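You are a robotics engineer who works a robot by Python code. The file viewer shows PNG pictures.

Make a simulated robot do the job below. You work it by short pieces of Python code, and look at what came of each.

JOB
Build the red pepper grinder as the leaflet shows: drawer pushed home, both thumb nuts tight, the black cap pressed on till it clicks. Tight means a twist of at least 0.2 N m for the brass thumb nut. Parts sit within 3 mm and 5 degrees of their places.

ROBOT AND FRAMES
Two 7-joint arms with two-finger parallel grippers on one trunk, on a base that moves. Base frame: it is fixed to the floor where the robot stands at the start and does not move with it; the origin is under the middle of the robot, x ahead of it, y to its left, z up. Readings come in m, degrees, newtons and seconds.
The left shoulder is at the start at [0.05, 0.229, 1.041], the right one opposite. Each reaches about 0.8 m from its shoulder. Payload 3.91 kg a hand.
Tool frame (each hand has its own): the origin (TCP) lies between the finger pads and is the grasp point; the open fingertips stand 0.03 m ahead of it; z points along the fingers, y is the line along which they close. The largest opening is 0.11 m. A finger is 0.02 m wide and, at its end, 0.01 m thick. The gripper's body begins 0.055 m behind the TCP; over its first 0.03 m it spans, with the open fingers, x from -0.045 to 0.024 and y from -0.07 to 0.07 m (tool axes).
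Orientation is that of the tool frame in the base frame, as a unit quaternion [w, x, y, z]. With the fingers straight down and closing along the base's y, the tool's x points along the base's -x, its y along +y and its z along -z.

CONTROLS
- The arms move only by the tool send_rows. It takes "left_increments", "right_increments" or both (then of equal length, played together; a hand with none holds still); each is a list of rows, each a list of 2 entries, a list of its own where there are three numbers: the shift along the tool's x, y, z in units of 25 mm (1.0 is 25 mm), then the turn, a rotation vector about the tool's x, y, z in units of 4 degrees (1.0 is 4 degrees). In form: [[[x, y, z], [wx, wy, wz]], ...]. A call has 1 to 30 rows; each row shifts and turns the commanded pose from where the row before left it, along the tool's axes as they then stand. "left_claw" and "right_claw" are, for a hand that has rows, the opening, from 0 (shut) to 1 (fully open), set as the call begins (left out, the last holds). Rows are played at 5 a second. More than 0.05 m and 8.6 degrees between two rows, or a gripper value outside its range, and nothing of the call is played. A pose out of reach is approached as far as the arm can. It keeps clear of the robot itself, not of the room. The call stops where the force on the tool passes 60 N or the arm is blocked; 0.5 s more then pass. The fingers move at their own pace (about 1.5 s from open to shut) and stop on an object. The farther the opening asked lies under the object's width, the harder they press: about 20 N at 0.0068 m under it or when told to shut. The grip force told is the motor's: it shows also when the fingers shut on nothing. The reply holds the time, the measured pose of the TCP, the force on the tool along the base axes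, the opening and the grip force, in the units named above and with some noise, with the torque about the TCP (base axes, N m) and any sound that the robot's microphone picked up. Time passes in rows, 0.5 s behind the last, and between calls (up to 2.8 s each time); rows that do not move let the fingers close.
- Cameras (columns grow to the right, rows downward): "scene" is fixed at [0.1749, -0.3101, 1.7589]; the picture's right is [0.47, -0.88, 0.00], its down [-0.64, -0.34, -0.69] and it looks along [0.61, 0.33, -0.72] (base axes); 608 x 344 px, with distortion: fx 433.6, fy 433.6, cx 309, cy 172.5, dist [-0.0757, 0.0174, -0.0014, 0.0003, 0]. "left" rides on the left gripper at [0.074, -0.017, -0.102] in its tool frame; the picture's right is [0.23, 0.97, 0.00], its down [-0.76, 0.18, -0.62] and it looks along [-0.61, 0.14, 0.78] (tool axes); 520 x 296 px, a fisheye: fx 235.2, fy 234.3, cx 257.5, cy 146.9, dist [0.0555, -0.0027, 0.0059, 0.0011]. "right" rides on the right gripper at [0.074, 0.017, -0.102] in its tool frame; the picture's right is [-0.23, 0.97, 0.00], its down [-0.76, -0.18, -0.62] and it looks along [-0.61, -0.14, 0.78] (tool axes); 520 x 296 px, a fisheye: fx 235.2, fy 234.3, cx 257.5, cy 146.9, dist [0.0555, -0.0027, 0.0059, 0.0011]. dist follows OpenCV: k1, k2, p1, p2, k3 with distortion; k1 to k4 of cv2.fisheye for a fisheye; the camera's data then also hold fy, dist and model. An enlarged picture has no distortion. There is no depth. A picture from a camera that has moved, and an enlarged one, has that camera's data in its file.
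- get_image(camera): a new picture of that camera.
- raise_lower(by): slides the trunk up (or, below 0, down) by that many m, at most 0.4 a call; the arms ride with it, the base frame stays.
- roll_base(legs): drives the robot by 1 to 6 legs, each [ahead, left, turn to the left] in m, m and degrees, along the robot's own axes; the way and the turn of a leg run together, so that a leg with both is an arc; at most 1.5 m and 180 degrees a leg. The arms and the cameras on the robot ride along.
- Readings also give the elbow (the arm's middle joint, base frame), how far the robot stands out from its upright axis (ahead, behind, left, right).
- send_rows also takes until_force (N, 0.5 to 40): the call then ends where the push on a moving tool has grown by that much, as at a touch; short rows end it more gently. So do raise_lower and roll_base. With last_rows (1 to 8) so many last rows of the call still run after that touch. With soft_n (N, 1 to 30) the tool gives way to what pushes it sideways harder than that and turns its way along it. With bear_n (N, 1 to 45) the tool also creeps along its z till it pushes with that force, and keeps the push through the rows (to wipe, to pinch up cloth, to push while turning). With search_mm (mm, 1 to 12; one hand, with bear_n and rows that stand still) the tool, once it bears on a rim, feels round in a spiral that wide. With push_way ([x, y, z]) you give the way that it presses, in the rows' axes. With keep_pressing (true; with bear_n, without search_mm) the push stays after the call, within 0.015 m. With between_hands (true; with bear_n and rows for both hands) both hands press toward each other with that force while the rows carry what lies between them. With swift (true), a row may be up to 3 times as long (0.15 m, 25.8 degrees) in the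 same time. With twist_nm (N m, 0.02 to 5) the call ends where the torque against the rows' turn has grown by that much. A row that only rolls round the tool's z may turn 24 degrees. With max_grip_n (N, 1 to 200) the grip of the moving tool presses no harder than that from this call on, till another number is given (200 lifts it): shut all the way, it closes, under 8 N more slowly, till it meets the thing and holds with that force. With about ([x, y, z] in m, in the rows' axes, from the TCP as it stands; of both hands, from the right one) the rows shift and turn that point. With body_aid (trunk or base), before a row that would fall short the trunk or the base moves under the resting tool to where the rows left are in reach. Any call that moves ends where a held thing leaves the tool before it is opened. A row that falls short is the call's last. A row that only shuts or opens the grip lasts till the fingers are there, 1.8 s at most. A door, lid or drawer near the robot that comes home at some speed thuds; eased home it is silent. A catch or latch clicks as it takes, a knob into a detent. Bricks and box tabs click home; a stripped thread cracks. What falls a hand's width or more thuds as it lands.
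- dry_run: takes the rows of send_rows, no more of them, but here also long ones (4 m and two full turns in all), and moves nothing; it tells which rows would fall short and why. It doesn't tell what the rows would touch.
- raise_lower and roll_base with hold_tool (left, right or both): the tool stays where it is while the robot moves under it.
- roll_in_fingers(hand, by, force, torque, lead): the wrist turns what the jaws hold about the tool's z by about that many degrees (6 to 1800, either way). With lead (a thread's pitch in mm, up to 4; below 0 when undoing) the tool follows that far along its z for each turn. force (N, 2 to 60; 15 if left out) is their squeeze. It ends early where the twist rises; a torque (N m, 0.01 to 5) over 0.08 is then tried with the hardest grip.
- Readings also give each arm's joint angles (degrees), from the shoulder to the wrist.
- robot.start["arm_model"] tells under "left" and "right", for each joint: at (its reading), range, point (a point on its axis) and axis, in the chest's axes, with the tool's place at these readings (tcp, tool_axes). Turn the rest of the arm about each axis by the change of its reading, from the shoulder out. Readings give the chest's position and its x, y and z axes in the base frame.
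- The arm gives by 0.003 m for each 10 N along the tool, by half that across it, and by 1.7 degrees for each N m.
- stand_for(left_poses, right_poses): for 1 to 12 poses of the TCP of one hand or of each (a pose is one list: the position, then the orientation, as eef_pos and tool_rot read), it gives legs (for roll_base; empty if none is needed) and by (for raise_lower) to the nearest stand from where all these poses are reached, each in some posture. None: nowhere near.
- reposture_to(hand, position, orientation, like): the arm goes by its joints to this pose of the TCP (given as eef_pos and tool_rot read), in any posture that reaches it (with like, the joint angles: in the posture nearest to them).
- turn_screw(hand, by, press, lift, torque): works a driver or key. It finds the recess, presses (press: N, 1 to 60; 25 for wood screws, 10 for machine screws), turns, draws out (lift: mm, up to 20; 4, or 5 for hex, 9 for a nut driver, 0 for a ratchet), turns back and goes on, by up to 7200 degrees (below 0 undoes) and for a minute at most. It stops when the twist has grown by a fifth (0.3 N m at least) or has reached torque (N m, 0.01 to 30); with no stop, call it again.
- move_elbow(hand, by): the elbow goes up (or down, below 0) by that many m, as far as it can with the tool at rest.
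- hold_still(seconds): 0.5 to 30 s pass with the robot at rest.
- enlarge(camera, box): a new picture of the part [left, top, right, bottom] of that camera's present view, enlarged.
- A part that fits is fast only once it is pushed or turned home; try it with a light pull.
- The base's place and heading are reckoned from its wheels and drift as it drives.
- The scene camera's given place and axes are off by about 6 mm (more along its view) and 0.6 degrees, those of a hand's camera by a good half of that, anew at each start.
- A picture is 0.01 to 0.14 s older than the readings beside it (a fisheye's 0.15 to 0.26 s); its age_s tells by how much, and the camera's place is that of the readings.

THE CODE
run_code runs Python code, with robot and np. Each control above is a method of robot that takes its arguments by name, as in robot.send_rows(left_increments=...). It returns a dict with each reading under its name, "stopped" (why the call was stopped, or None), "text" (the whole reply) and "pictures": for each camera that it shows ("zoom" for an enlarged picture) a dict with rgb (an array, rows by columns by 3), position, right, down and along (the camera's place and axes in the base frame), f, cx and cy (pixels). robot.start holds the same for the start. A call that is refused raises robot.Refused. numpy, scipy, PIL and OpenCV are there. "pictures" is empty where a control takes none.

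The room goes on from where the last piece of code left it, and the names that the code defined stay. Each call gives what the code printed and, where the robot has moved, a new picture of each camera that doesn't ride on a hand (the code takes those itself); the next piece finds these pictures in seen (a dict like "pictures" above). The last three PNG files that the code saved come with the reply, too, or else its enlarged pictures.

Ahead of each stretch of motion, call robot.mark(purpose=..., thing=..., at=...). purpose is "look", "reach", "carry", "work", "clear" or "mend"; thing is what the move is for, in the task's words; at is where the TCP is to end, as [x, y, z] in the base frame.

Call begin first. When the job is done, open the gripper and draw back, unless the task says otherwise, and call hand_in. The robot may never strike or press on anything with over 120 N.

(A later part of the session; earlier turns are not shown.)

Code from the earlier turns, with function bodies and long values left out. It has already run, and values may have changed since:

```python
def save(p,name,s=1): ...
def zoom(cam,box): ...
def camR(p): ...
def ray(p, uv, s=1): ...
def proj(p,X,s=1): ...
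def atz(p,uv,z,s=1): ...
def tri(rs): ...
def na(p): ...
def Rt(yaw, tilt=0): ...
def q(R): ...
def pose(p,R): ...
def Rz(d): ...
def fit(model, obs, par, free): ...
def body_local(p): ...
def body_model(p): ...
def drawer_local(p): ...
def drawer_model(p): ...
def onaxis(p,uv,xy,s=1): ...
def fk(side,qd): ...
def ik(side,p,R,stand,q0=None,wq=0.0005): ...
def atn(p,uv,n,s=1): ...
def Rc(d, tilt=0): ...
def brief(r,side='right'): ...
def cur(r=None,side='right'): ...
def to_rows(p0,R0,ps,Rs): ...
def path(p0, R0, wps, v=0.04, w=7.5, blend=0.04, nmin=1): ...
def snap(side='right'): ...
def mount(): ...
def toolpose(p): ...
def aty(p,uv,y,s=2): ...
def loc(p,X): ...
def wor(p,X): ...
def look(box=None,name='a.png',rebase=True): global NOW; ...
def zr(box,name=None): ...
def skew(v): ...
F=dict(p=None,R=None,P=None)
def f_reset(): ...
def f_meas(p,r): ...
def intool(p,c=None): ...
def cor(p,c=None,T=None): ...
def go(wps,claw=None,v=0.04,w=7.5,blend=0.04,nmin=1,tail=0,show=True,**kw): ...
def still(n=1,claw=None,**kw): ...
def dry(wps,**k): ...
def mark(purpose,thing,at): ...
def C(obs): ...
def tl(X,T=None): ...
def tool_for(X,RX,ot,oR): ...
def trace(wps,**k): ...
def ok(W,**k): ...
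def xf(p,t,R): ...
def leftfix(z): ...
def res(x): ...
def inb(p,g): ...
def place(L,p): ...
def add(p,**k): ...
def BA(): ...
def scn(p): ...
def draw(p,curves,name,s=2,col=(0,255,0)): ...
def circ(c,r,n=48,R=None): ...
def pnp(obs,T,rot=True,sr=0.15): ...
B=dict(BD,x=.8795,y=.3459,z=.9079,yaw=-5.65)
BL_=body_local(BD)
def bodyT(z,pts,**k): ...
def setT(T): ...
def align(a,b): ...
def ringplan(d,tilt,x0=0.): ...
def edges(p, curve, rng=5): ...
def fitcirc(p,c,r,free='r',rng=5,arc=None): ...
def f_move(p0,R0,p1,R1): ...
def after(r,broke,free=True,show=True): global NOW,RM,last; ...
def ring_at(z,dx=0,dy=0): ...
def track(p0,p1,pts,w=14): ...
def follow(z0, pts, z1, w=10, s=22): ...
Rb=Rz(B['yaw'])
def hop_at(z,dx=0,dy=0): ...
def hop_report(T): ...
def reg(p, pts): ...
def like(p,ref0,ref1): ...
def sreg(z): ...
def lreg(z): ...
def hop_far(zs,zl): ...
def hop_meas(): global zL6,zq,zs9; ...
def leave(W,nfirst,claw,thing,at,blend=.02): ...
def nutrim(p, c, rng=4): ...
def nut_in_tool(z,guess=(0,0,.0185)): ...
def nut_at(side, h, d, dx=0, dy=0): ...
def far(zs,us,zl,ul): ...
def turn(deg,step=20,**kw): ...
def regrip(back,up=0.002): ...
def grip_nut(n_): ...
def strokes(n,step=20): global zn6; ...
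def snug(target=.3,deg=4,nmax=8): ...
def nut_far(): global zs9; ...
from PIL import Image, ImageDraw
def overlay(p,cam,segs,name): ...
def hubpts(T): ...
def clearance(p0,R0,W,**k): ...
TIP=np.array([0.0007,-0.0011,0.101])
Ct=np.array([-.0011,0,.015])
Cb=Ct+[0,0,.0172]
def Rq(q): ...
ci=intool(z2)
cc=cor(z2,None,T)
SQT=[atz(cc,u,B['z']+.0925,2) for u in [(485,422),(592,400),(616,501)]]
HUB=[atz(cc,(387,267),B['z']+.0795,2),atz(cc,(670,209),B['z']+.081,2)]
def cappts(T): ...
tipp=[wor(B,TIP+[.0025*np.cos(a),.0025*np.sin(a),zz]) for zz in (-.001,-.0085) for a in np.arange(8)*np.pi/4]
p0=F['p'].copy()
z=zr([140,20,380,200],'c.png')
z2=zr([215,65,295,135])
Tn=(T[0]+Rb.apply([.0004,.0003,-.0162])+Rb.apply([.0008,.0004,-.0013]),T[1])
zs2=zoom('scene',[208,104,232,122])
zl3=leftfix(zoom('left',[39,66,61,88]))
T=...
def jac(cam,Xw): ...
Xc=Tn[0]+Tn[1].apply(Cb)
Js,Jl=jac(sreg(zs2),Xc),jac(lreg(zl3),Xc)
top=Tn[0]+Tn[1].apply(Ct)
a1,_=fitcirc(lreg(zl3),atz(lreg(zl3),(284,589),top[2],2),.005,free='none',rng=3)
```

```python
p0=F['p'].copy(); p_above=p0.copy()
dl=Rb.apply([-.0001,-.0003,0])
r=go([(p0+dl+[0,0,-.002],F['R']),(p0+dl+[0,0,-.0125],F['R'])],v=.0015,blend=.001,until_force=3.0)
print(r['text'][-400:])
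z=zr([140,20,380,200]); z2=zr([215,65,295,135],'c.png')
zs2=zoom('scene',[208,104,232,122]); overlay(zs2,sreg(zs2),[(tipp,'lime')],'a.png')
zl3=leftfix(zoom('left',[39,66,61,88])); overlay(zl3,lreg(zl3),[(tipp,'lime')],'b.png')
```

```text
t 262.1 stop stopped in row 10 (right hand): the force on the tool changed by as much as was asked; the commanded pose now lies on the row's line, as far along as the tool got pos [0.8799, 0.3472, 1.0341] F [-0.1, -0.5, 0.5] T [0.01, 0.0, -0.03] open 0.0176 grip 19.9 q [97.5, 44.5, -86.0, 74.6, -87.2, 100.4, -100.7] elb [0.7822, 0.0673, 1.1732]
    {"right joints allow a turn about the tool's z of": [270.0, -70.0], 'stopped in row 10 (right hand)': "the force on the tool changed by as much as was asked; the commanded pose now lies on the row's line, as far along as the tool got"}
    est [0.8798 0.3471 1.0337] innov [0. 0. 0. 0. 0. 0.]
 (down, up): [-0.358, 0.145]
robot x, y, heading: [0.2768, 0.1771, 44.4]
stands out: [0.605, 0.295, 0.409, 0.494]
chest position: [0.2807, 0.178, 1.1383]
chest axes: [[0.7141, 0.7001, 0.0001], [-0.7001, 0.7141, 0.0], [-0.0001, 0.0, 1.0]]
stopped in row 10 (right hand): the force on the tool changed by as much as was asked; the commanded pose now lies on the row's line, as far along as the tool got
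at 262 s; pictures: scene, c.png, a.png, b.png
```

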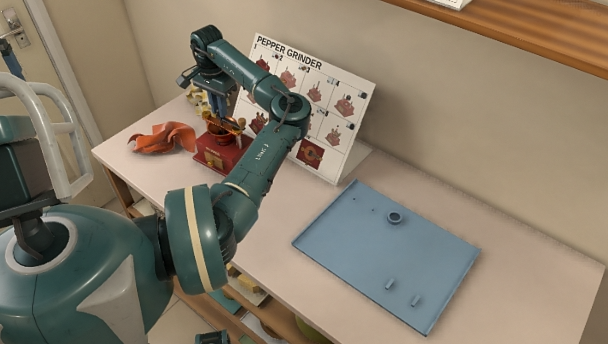

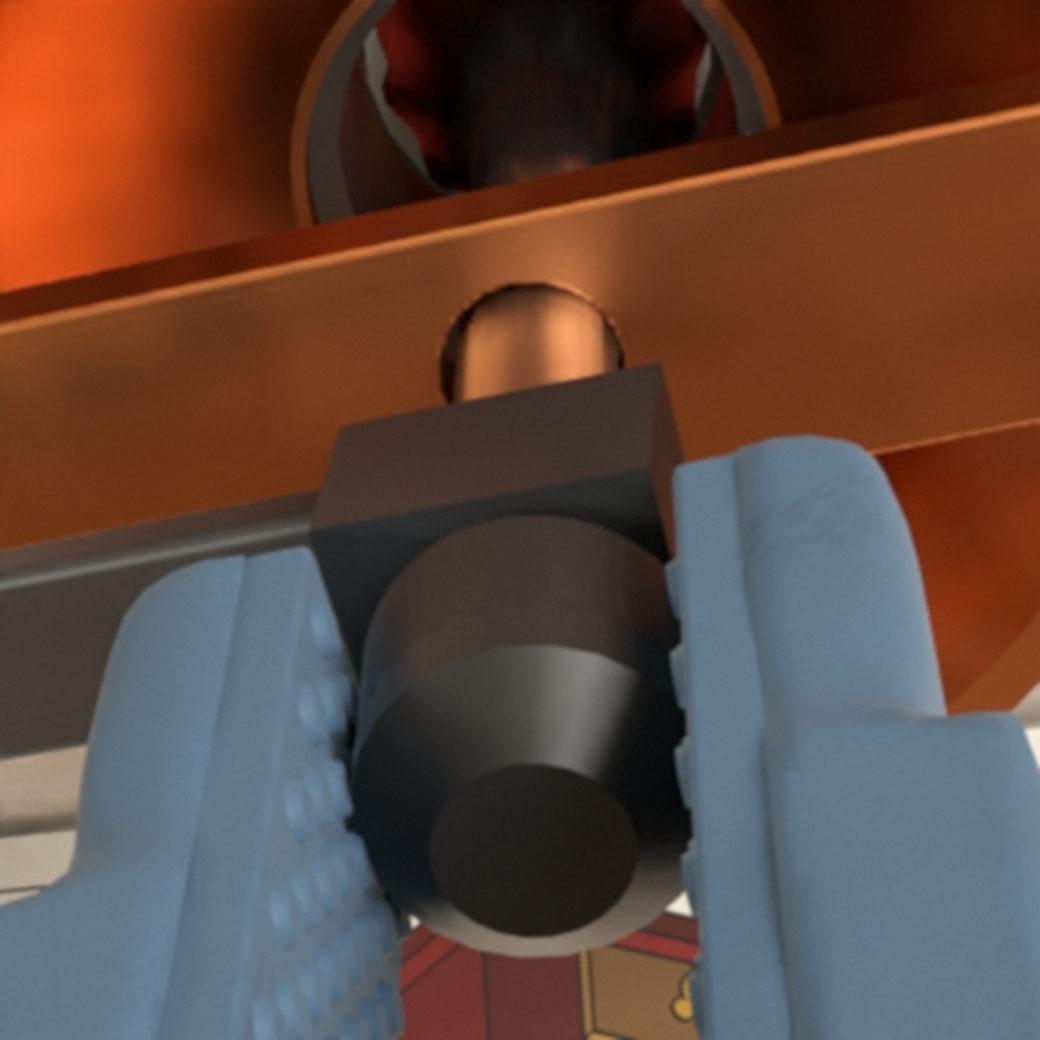

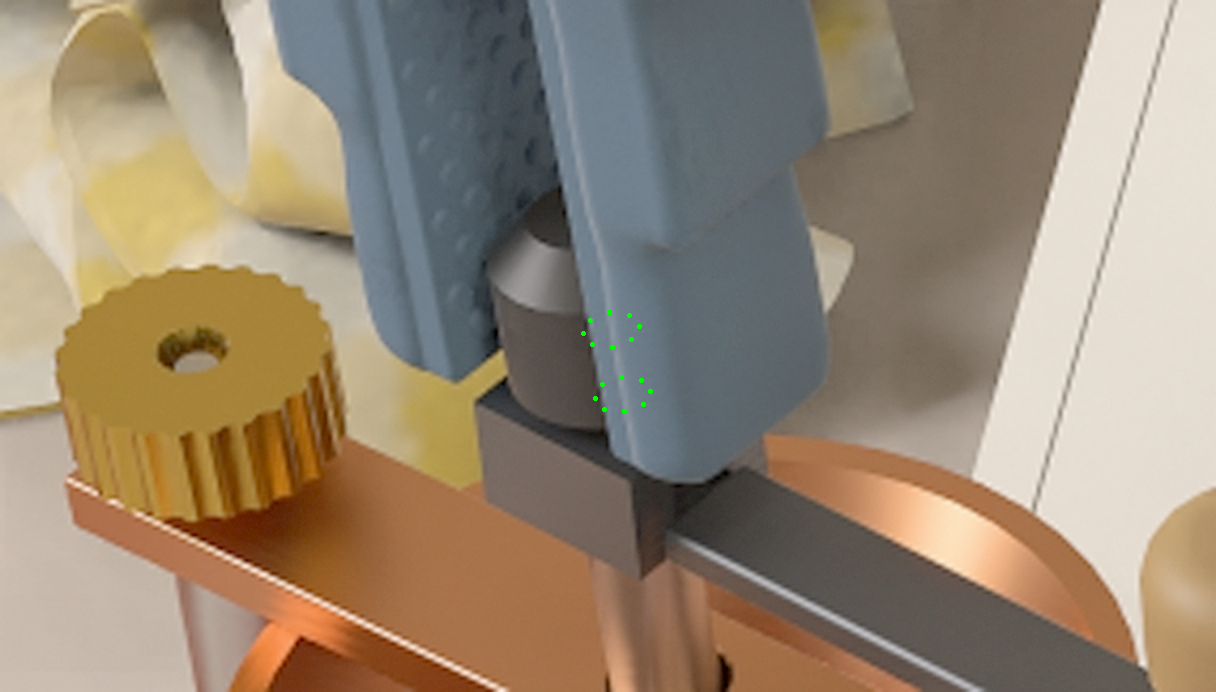

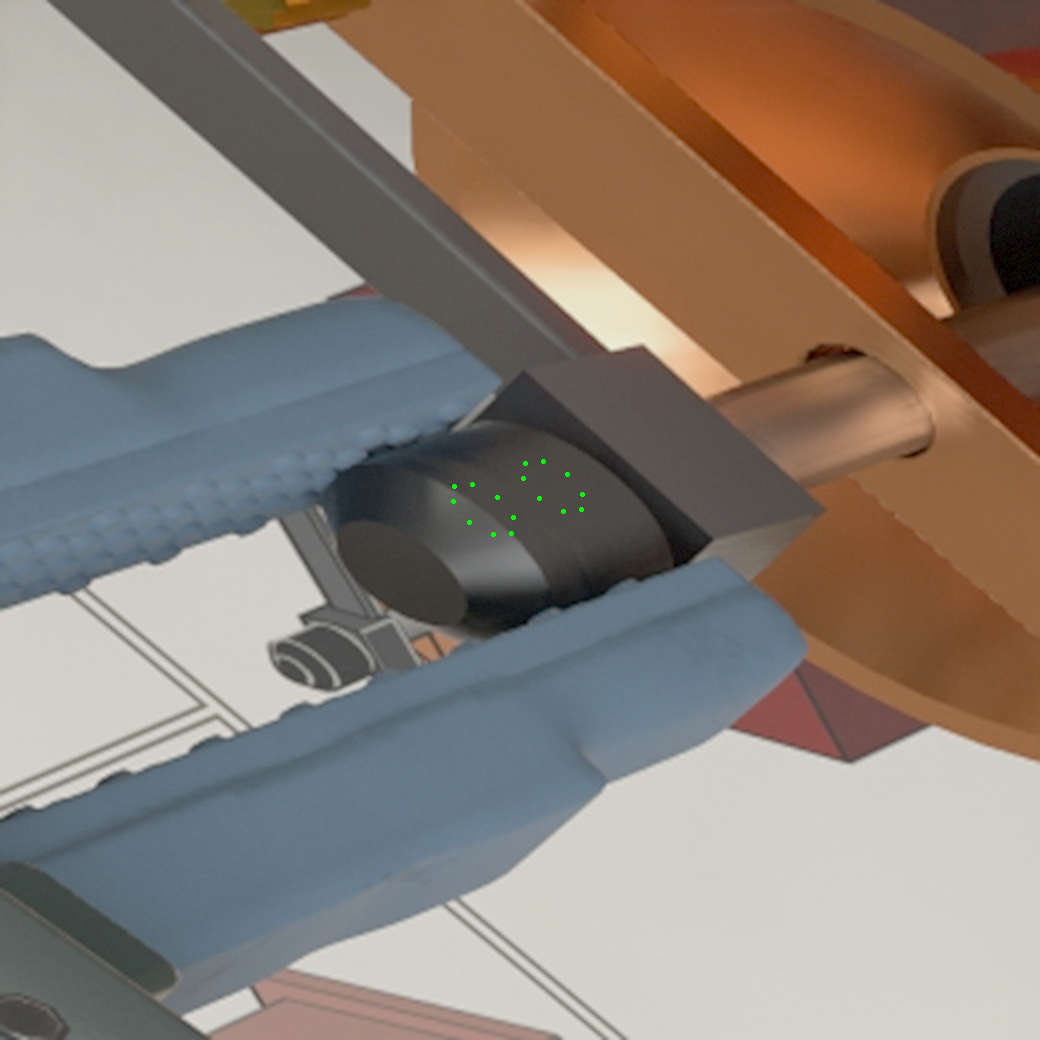

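```python
p0=F['p'].copy(); p_touch=p0.copy()
mark('work','black cap',p0+[0,0,-.002])
r=go([(p0+[0,0,-.007],F['R'])],v=.0012,tail=2)
print(r['text'][-300:]); print([ (k,v) for k,v in r.items() if 'sound' in k.lower() or 'hear' in k.lower() or 'click' in str(v) and k!='text'])
z2=zr([215,65,295,135],'c.png')
zs2=zoom('scene',[200,100,250,141]); overlay(zs2,sreg(zs2),[(tipp,'lime')],'a.png')
zl3=leftfix(zoom('left',[39,66,61,88])); overlay(zl3,lreg(zl3),[(tipp,'lime')],'b.png')
```

```text
t 264.1 stop None pos [0.8788, 0.3467, 1.0339] F [1.3, -0.3, 9.0] T [0.02, -0.04, -0.02] open 0.0176 grip 20.0 q [97.3, 44.8, -85.9, 75.2, -87.5, 100.0, -100.5] elb [0.7846, 0.0655, 1.1702]
    {'left_mean force': [0.3, 0.1, -0.07], 'right_mean force': [0.58, 0.09, 9.33], "right joints allow a turn about the tool's z of": [270.0, -70.0], 'heard': 'snap'}
    est [0.8798 0.3471 1.0267] innov [-1.57 -0.79  7.16  0.25 -0.25  0.01]
ol's z of: [270.0, -70.0]
trunk travel left (down, up): [-0.358, 0.145]
robot x, y, heading: [0.2768, 0.1771, 44.4]
stands out: [0.604, 0.295, 0.41, 0.495]
chest position: [0.2792, 0.1785, 1.1385]
chest axes: [[0.7141, 0.7001, 0.0008], [-0.7001, 0.7141, -0.0004], [-0.0009, -0.0003, 1.0]]
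heard: snap
[('heard', 'snap')]
at 264 s; pictures: scene, c.png, a.png, b.png
```

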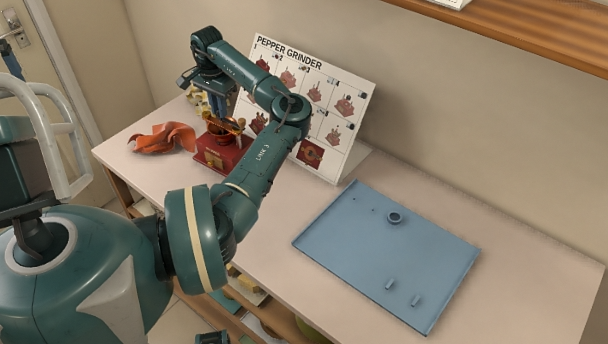

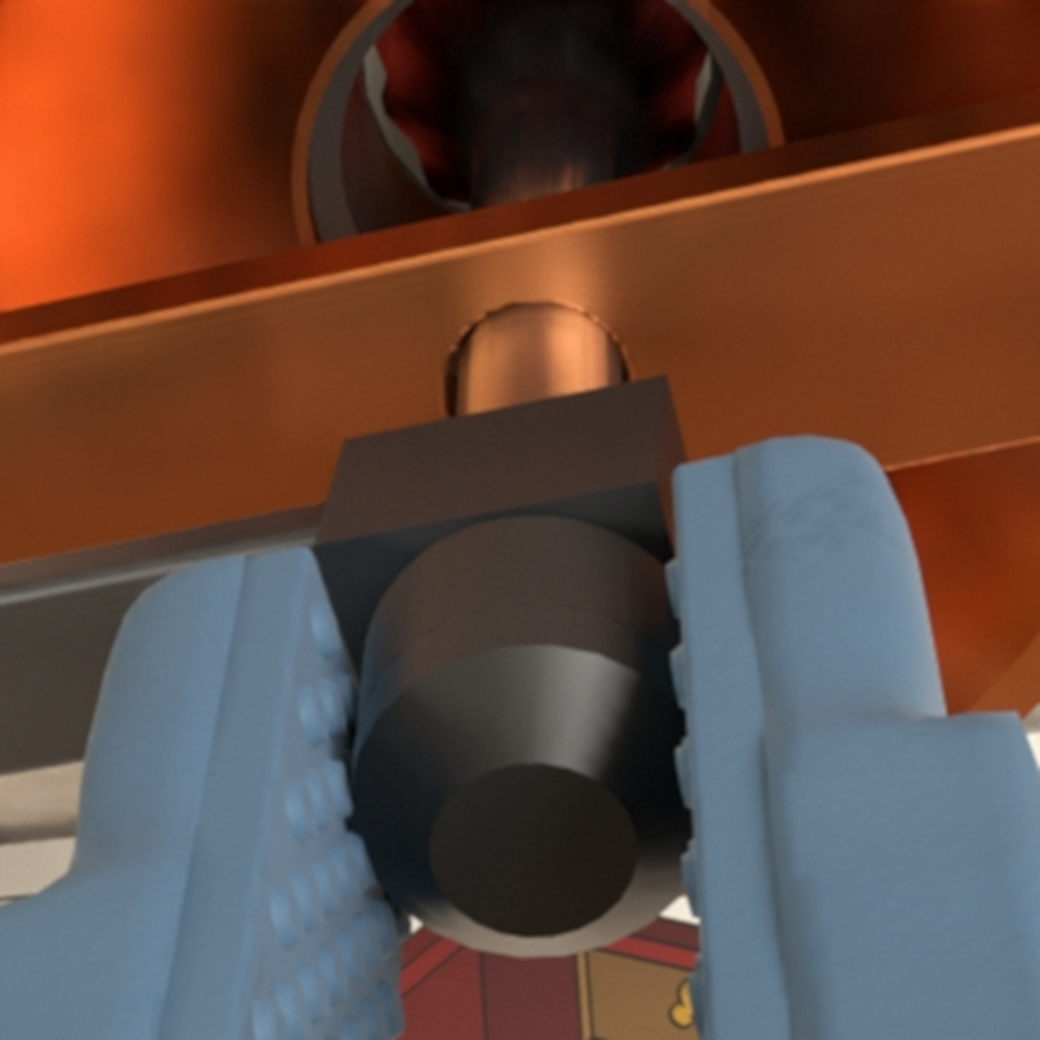

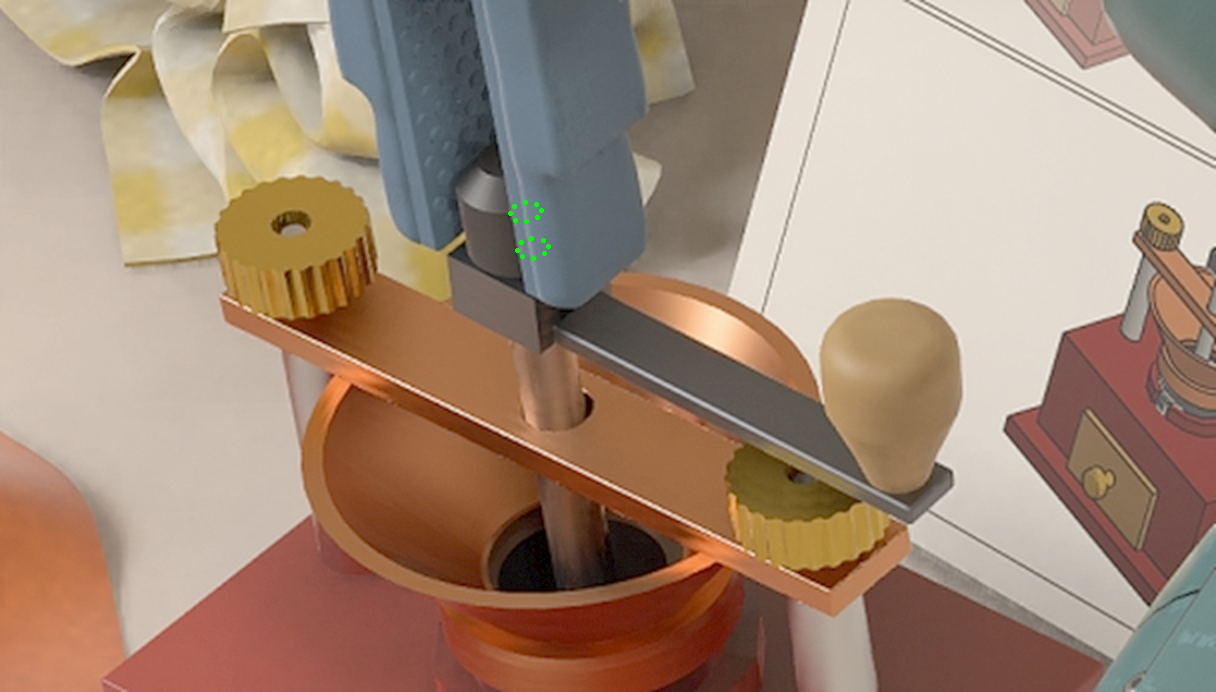

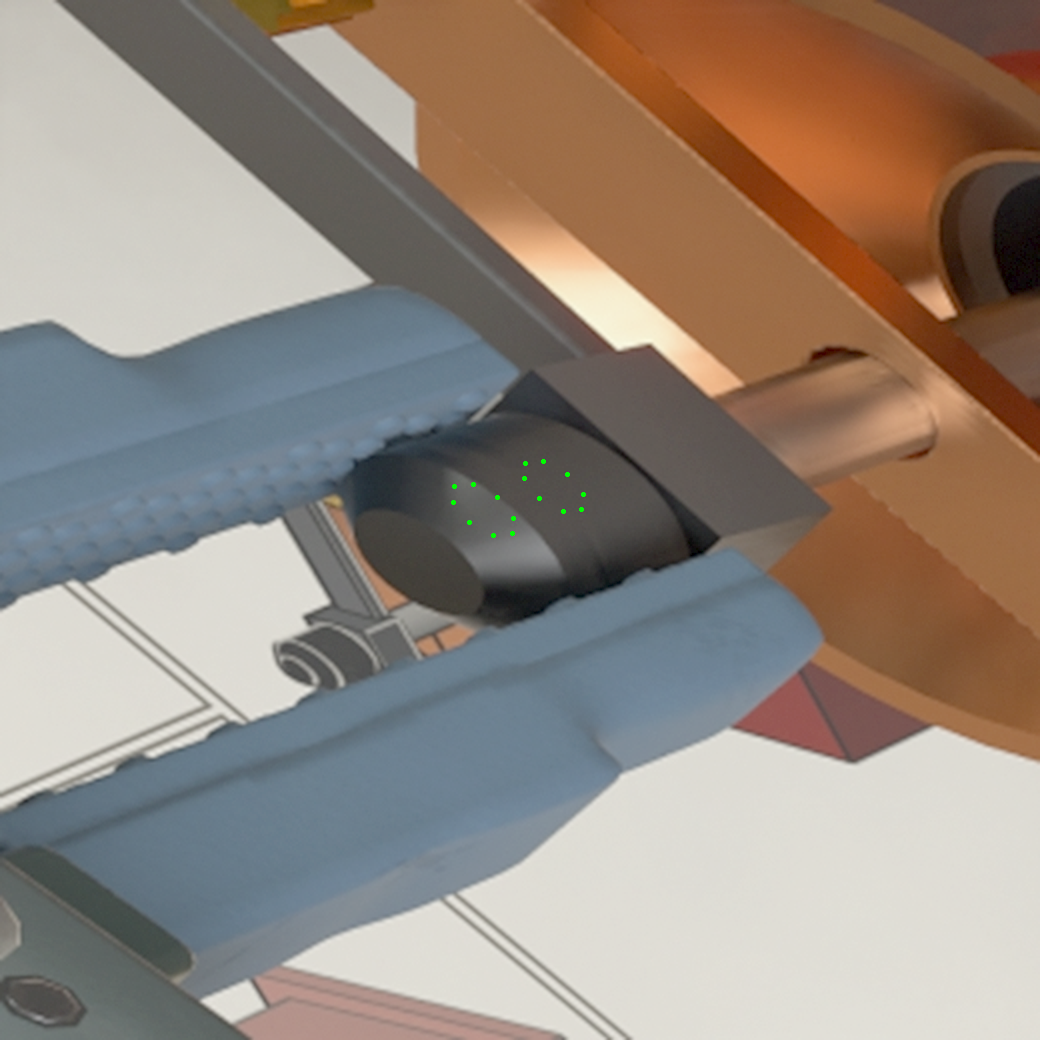

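```python
zs_pressed=zs2; zl_pressed=zl3
p0=F['p'].copy()
mark('work','black cap',p0+[0,0,.008])
r=go([(p0+[0,0,.008],F['R'])],v=.002,tail=2)
z2=zr([215,65,295,135],'c.png')
zs2=zoom('scene',[200,100,250,141]); overlay(zs2,sreg(zs2),[(tipp,'lime')],'a.png')
zl3=leftfix(zoom('left',[39,66,61,88])); overlay(zl3,lreg(zl3),[(tipp,'lime')],'b.png')
```

```text
t 266.0 stop None pos [0.8791, 0.3454, 1.035] F [0.1, 0.8, -2.2] T [0.09, -0.02, 0.0] open 0.0176 grip 20.2 q [97.4, 45.0, -85.8, 75.3, -87.2, 100.4, -100.4] elb [0.786, 0.067, 1.1703]
    {'left_mean force': [0.33, -0.01, -0.14], 'right_mean force': [-0.2, 0.73, -1.9], "right joints allow a turn about the tool's z of": [270.0, -70.0]}
    est [0.8793 0.3465 1.0349] innov [-0.95 -1.23  0.55  0.21  0.01 -0.02]
at 266 s; pictures: scene, c.png, a.png, b.png
```

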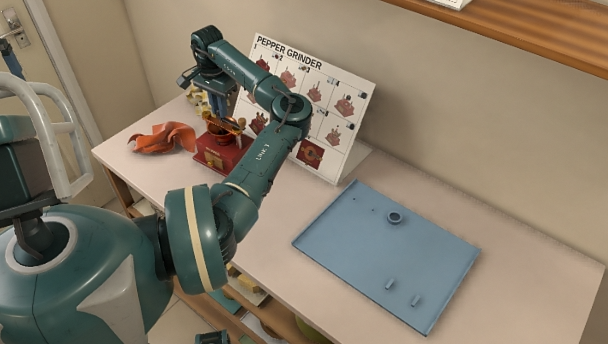

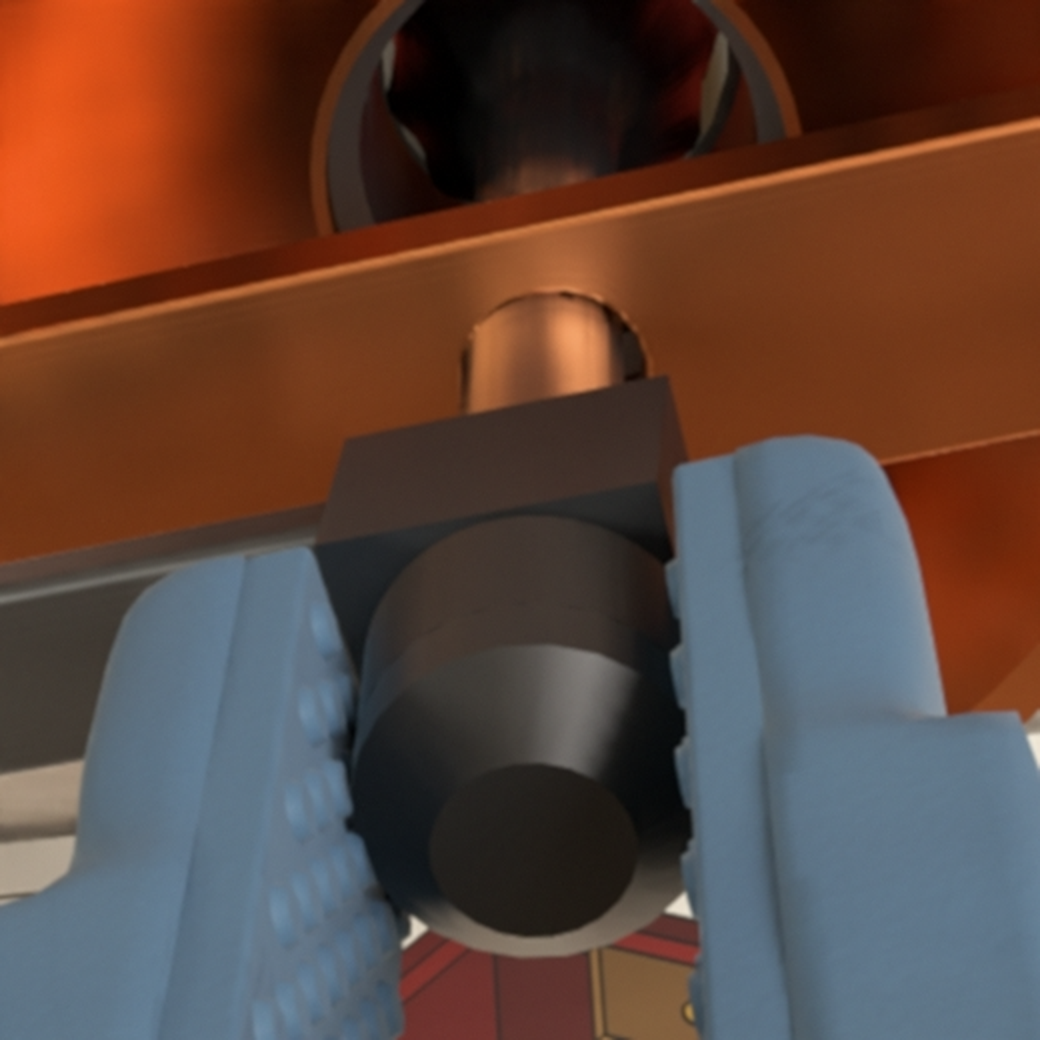

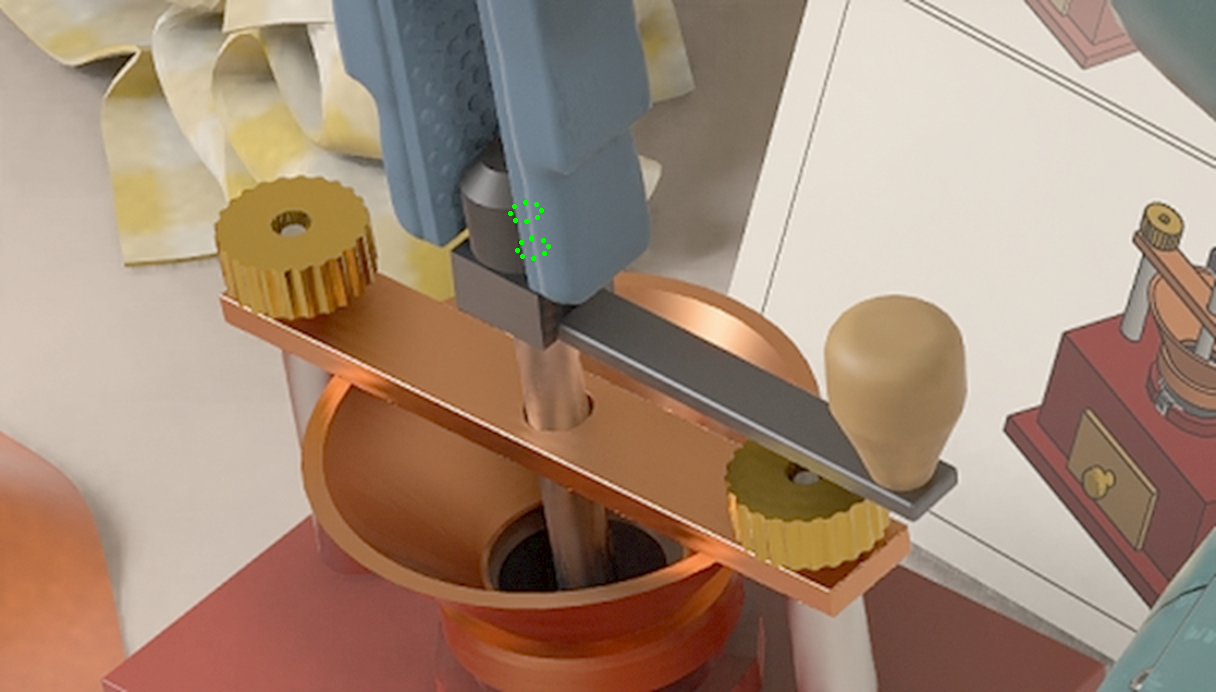

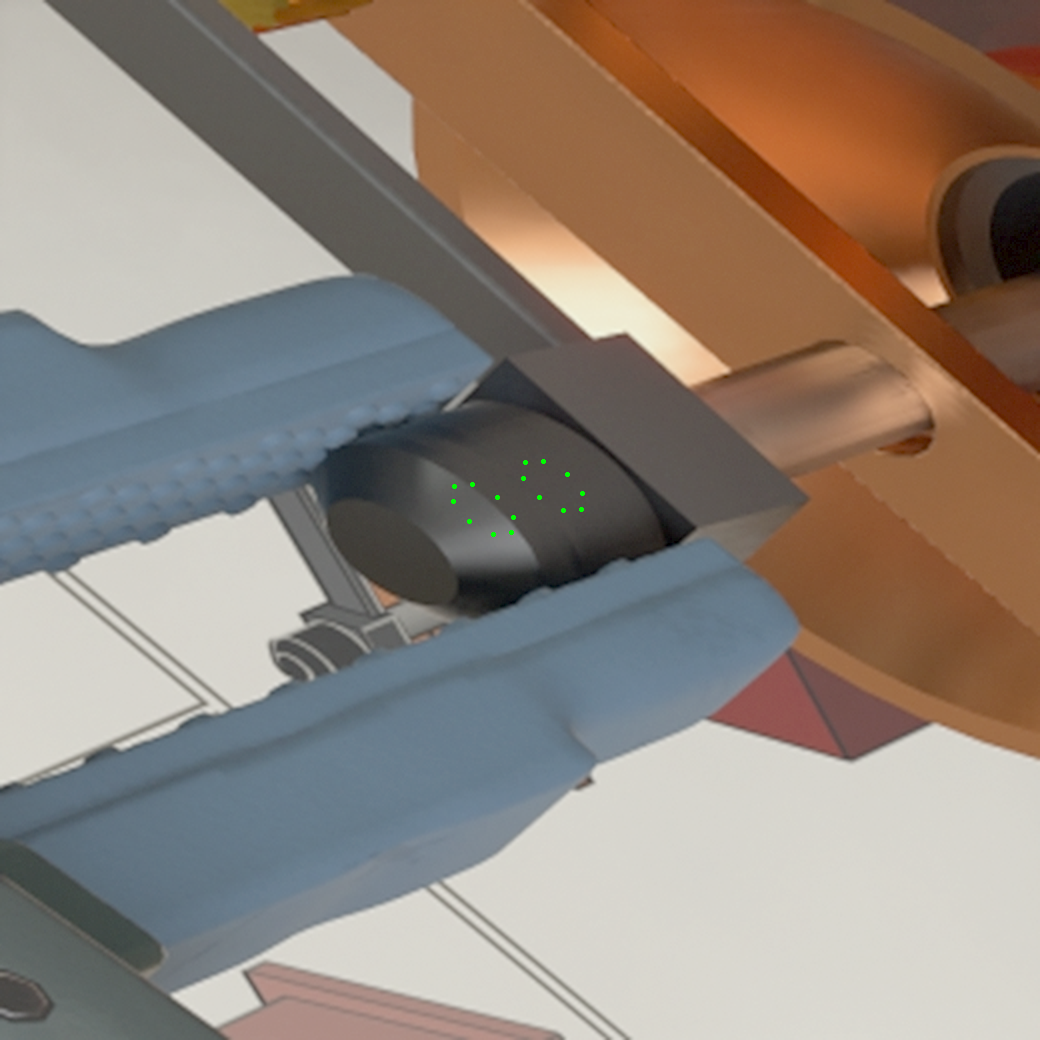

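```python
zs4=zoom('scene',[214,112,252,138]); overlay(zs4,sreg(zs4),[],'a.png')
zl4=leftfix(zoom('left',[28,42,76,90])); overlay(zl4,lreg(zl4),[],'b.png')
z4=zr([125,60,285,160]); overlay(z4,cor(z4),[],'c.png')
d=loc(B,SQT[1])-loc(B,SQT[0]); print(np.degrees(np.arctan2(d[1],d[0]))-90)
d=loc(B,SQT[2])-loc(B,SQT[1]); print(np.degrees(np.arctan2(d[1],d[0])))
```

```text
0.5490188787190817
0.9927926593243092
at 266 s; pictures: a.png, b.png, c.png
```

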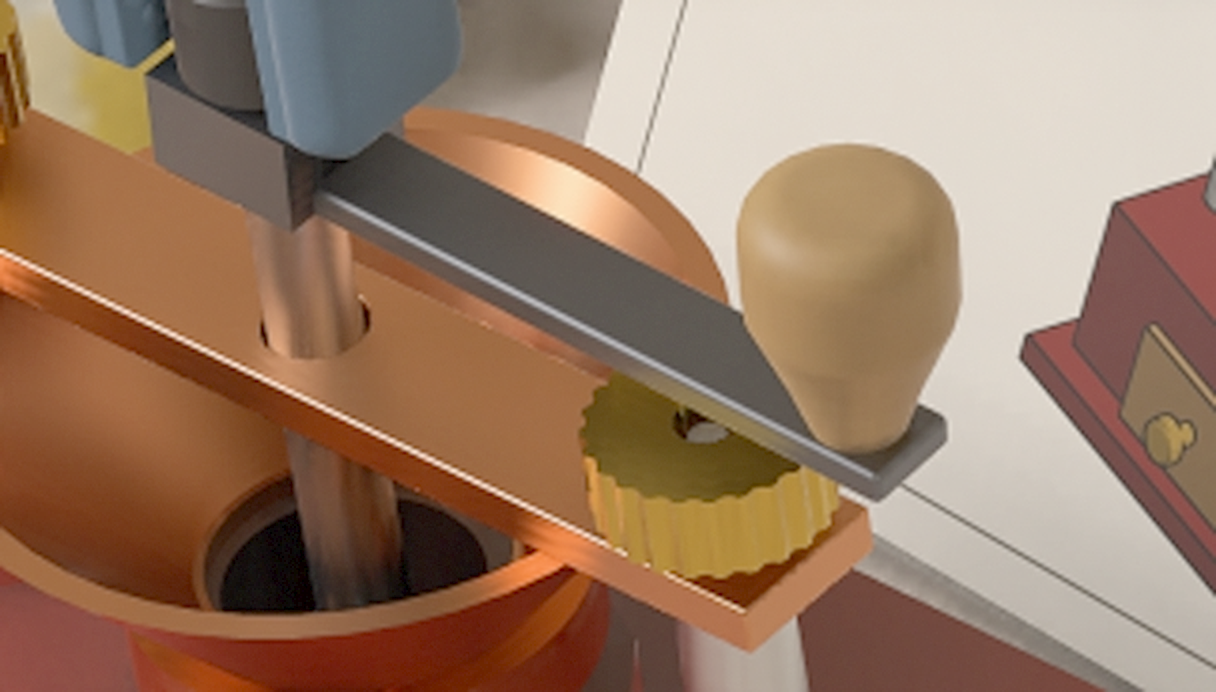

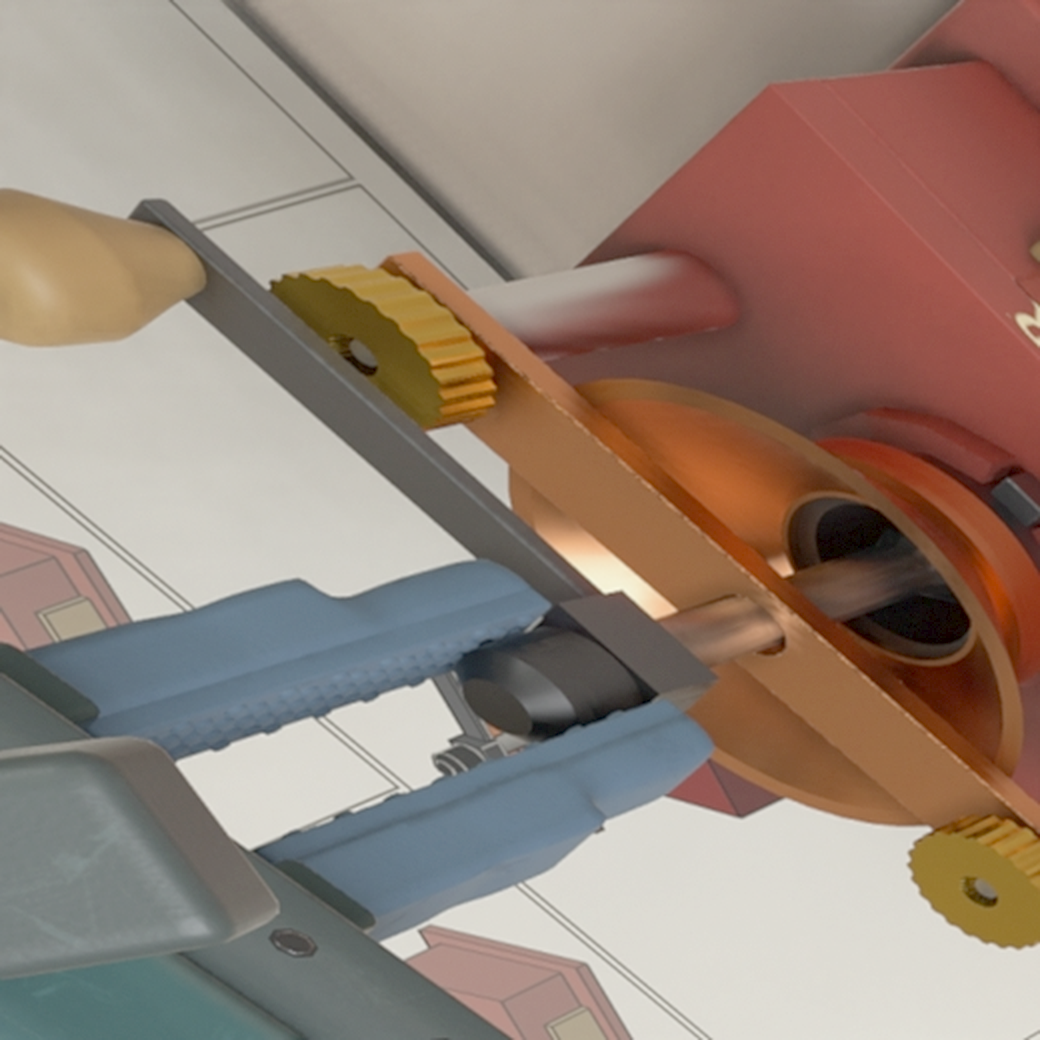

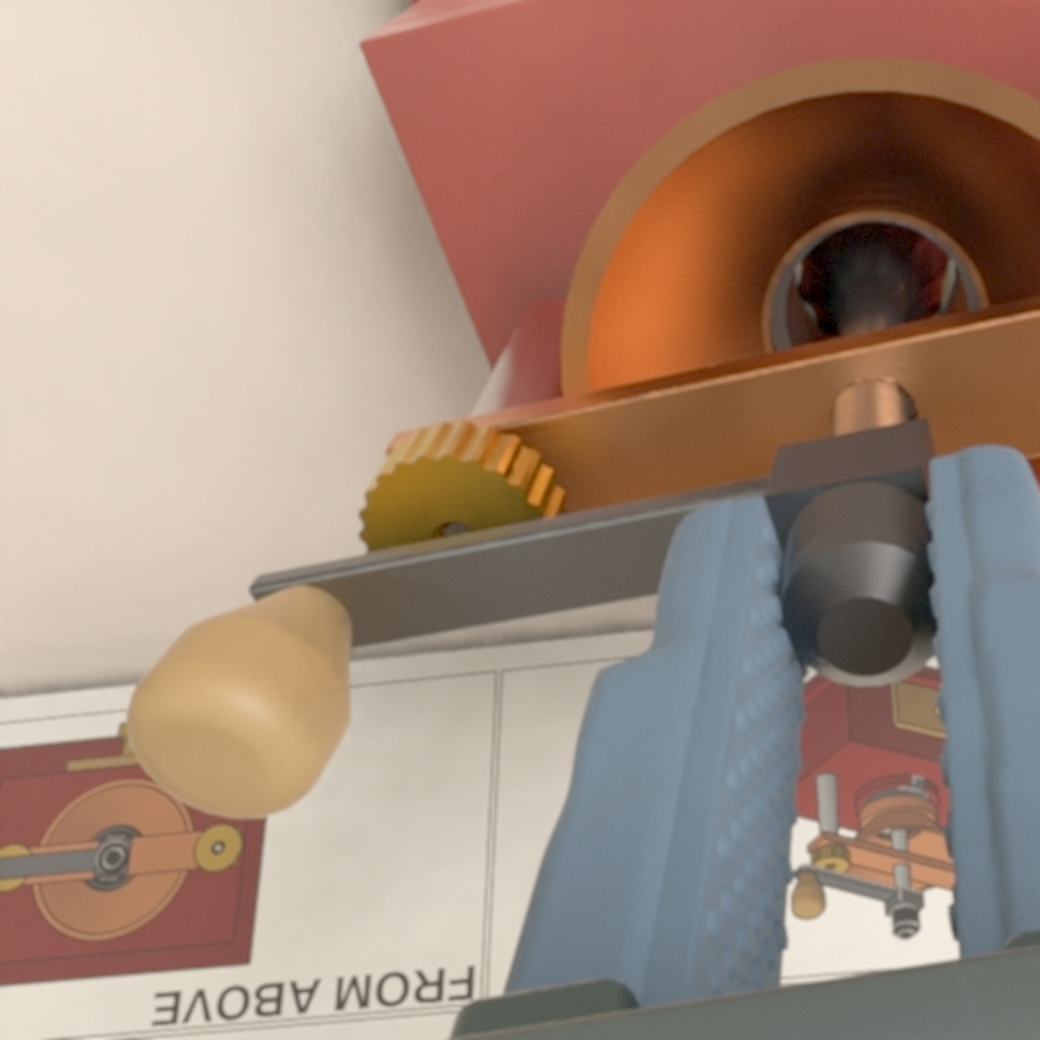

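```python
endb=far(zs4,(877,501),zl4,(162,198)); endt=far(zs4,(875,478),zl4,(142,201))
hubR=far(zs4,(293,231),zl4,(623,591)); hubL=far(zs4,(157,162),zl4,(718,677))
barc=far(zs4,(745,613),zl4,(393,257))
print(endb,endt,hubR,hubL,barc,sep='\n')
wd=np.linalg.norm(atz(sreg(zs4),(875,478),B['z']+.08,2)-atz(sreg(zs4),(948,417),B['z']+.08,2))*1000; print('arm width',wd)
root=(hubR[0]+hubL[0])/2+[9-wd/2,0,0]; d=endb[0]-root; print('yaw',np.degrees(np.arctan2(d[0],-d[1])),'droop',np.degrees(np.arctan2(-d[2],-d[1])))
```

```text
(array([ -2.7272, -81.7127,  75.7784]), [0.2, 0.2])
(array([ -2.5356, -81.727 ,  78.7912]), [0.1, 0.1])
(array([-7.9871, -8.8424, 80.3916]), [0.3, 0.3])
(array([-8.902 ,  8.6921, 82.0446]), [0.3, 0.3])
(array([ -8.3385, -66.2372,  56.9488]), [0.3, 0.3])
arm width 11.380673977209096
yaw 1.6892932216840177 droop 3.8121201614561695
at 266 s; pictures: none, as the robot has not moved
```

```python
p0=F['p'].copy()
mark('work','black cap',p0+[0,0,-.0025])
r=go([(p0+[0,0,-.0025],Rz(-1.9)*F['R'])],v=.0015)
pend=np.array([0.76,0.17,1.16])
mark('clear','black cap',pend)
r=still(1,claw=.42)
p0=F['p'].copy()
We=[(p0+[0,0,.06],F['R']),(pend,F['R'])]
if ok(We,blend=.02):
    r=go(We,blend=.02,v=.03,tail=1)
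zs4=zoom('scene',[195,100,265,185]); save(zs4,'a.png',2)
zl4=leftfix(zoom('left',[28,30,108,110])); save(zl4,'b.png',2)
zs5=zoom('scene',[205,104,252,138]); overlay(zs5,sreg(zs5),[],'c.png')
```

```text
t 266.9 stop None pos [0.88, 0.3455, 1.0327] F [-0.2, 1.1, 1.6] T [0.03, 0.0, -0.02] open 0.0176 grip 20.4 q [97.2, 45.1, -85.8, 75.2, -87.3, 100.1, -98.6] elb [0.786, 0.067, 1.1703]
    {"right joints allow a turn about the tool's z of": [270.0, -70.0]}
    est [0.8794 0.3463 1.0325] innov [ 0.27 -0.63  0.13  0.22 -0.08 -0.01]
t 267.7 stop None pos [0.88, 0.3455, 1.0322] F [-0.1, 0.1, 0.4] T [0.02, -0.03, 0.0] open 0.0462 grip 0.0 q [97.3, 44.9, -86.0, 75.2, -87.6, 100.3, -98.5] elb [0.7853, 0.0661, 1.1691]
    {'left_mean force': [-0.15, 0.23, -0.06], 'right_mean force': [-0.04, 0.06, 0.29], "right joints allow a turn about the tool's z of": [270.0, -70.0]}
    est [0.8795 0.3461 1.0324] innov [ 0.32 -0.79 -0.18 -0.3  -0.21 -0.03]
10 every row is in reach
t 270.6 stop None pos [0.7609, 0.1701, 1.1602] F [1.1, 0.4, -0.3] T [0.02, 0.0, -0.03] open 0.0462 grip 0.0 q [133.1, 72.0, -97.6, 112.1, -64.0, 115.5, -84.2] elb [0.7379, -0.0975, 1.2129]
    {"right joints allow a turn about the tool's z of": [260.0, -80.0]}
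    est [0.7599 0.17   1.16  ] innov [-0.62 -0.18 -0.64 -0.1  -0.16 -0.15]
at 271 s; pictures: scene, a.png, b.png, c.png
```

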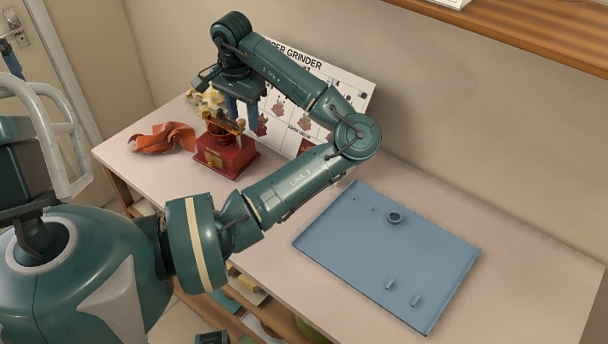

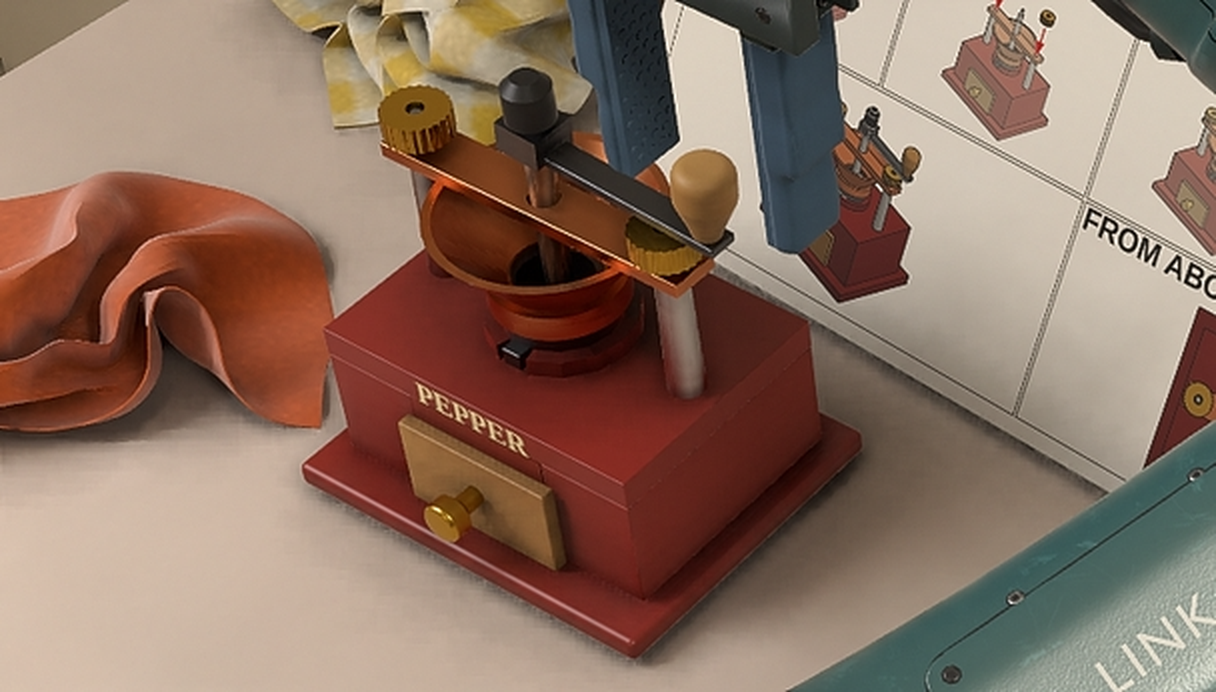

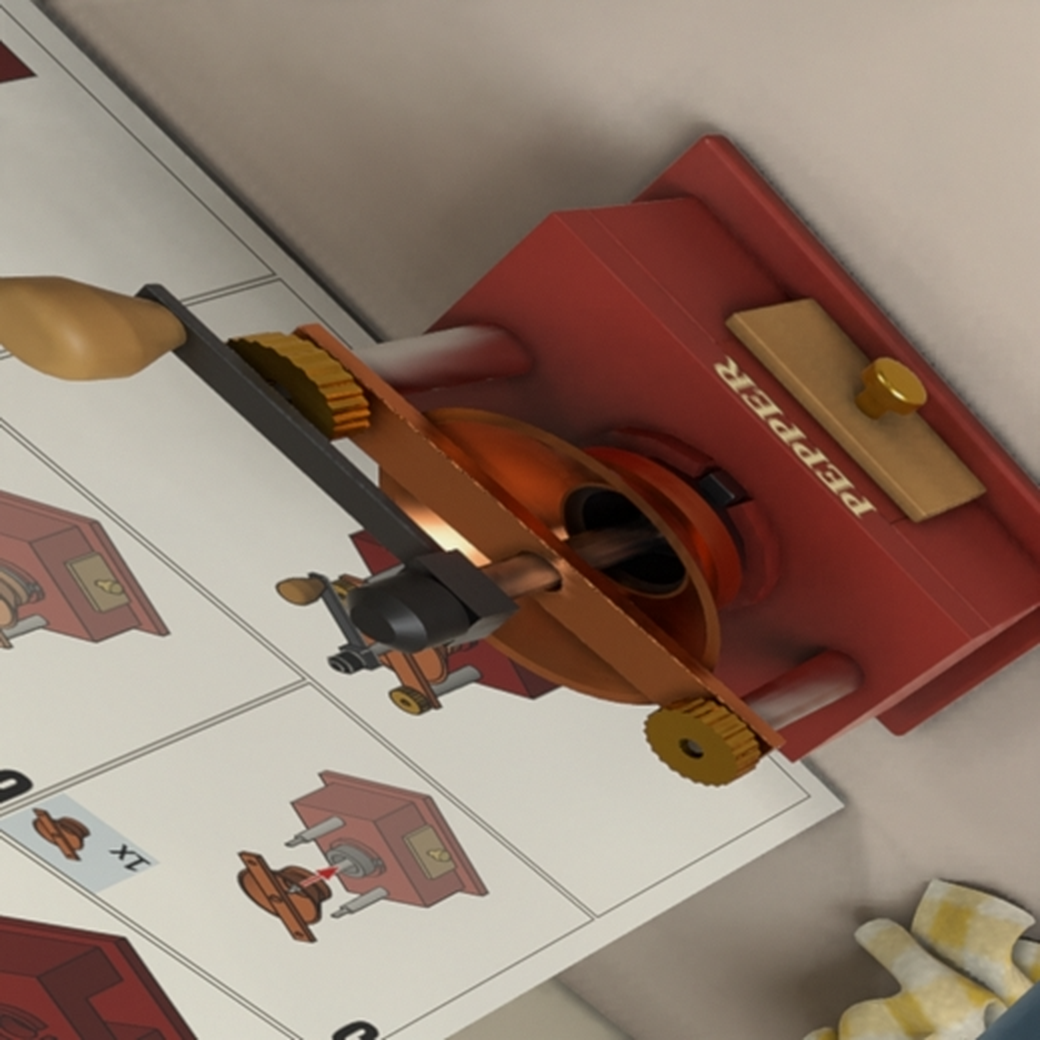

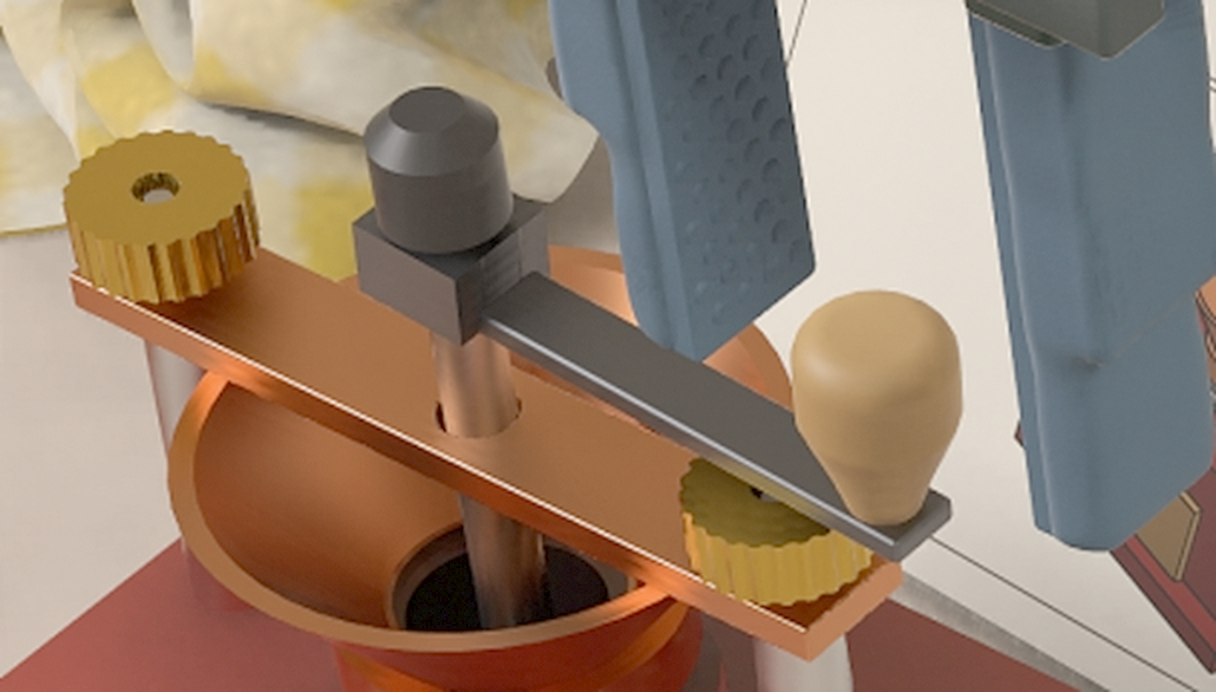

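```python
print('cap top',far(zs5,(428,110),zl4,(368,617)))
endb=far(zs5,(894,562),zl4,(160,283)); hubR=far(zs5,(462,344),zl4,(459,549)); hubL=far(zs5,(358,289),zl4,(518,605))
print(endb,hubR,hubL,sep='\n')
root=(hubR[0]+hubL[0])/2+[9-5.8,0,0]; d=endb[0]-root; print('yaw',np.degrees(np.arctan2(d[0],-d[1])),'droop',np.degrees(np.arctan2(-d[2],-d[1])))
print('NL',far(zs5,(155,187),zl4,(692,746)))
print('body FR',far(zs4,(625,484),zl4,(556,211)))
print('drawer plate corners',far(zs4,(541,493),zl4,(737,313)),far(zs4,(398,423),zl4,(922,522)))
zd=zoom('scene',[198,145,232,173]); save(zd,'a.png',2)
zd2=leftfix(zoom('left',[78,46,110,78])); save(zd2,'b.png',2)
im0=robot.start['pictures']['scene']['rgb'] if 'pictures' in robot.start and 'scene' in robot.start['pictures'] else None
im1=robot.get_image(camera='scene')['pictures']['scene']['rgb']
if im0 is not None: Image.fromarray(np.vstack([im0,im1])).resize((1216,1376),Image.LANCZOS).save('c.png')
```

```text
cap top (array([ -0.1133,  -1.8013, 110.842 ]), [0.8, 0.8])
(array([ -4.9636, -81.4172,  74.5154]), [0.2, 0.2])
(array([-7.5492, -8.5639, 79.3513]), [0.3, 0.3])
(array([-8.8316,  8.5058, 81.9401]), [0.3, 0.3])
yaw 0.01888422305863451 droop 4.307504862328539
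NL (array([-0.2492, 56.1026, 71.9707]), [0.6, 0.6])
body FR (array([-49.3291, -69.5635,  -1.0896]), [0.5, 0.5])
drawer plate corners (array([-56.2388, -34.0185, -20.1609]), [0.9, 0.9]) (array([-54.3482,  33.9056, -21.457 ]), [1.6, 1.6])
at 271 s; pictures: a.png, b.png, c.png
```

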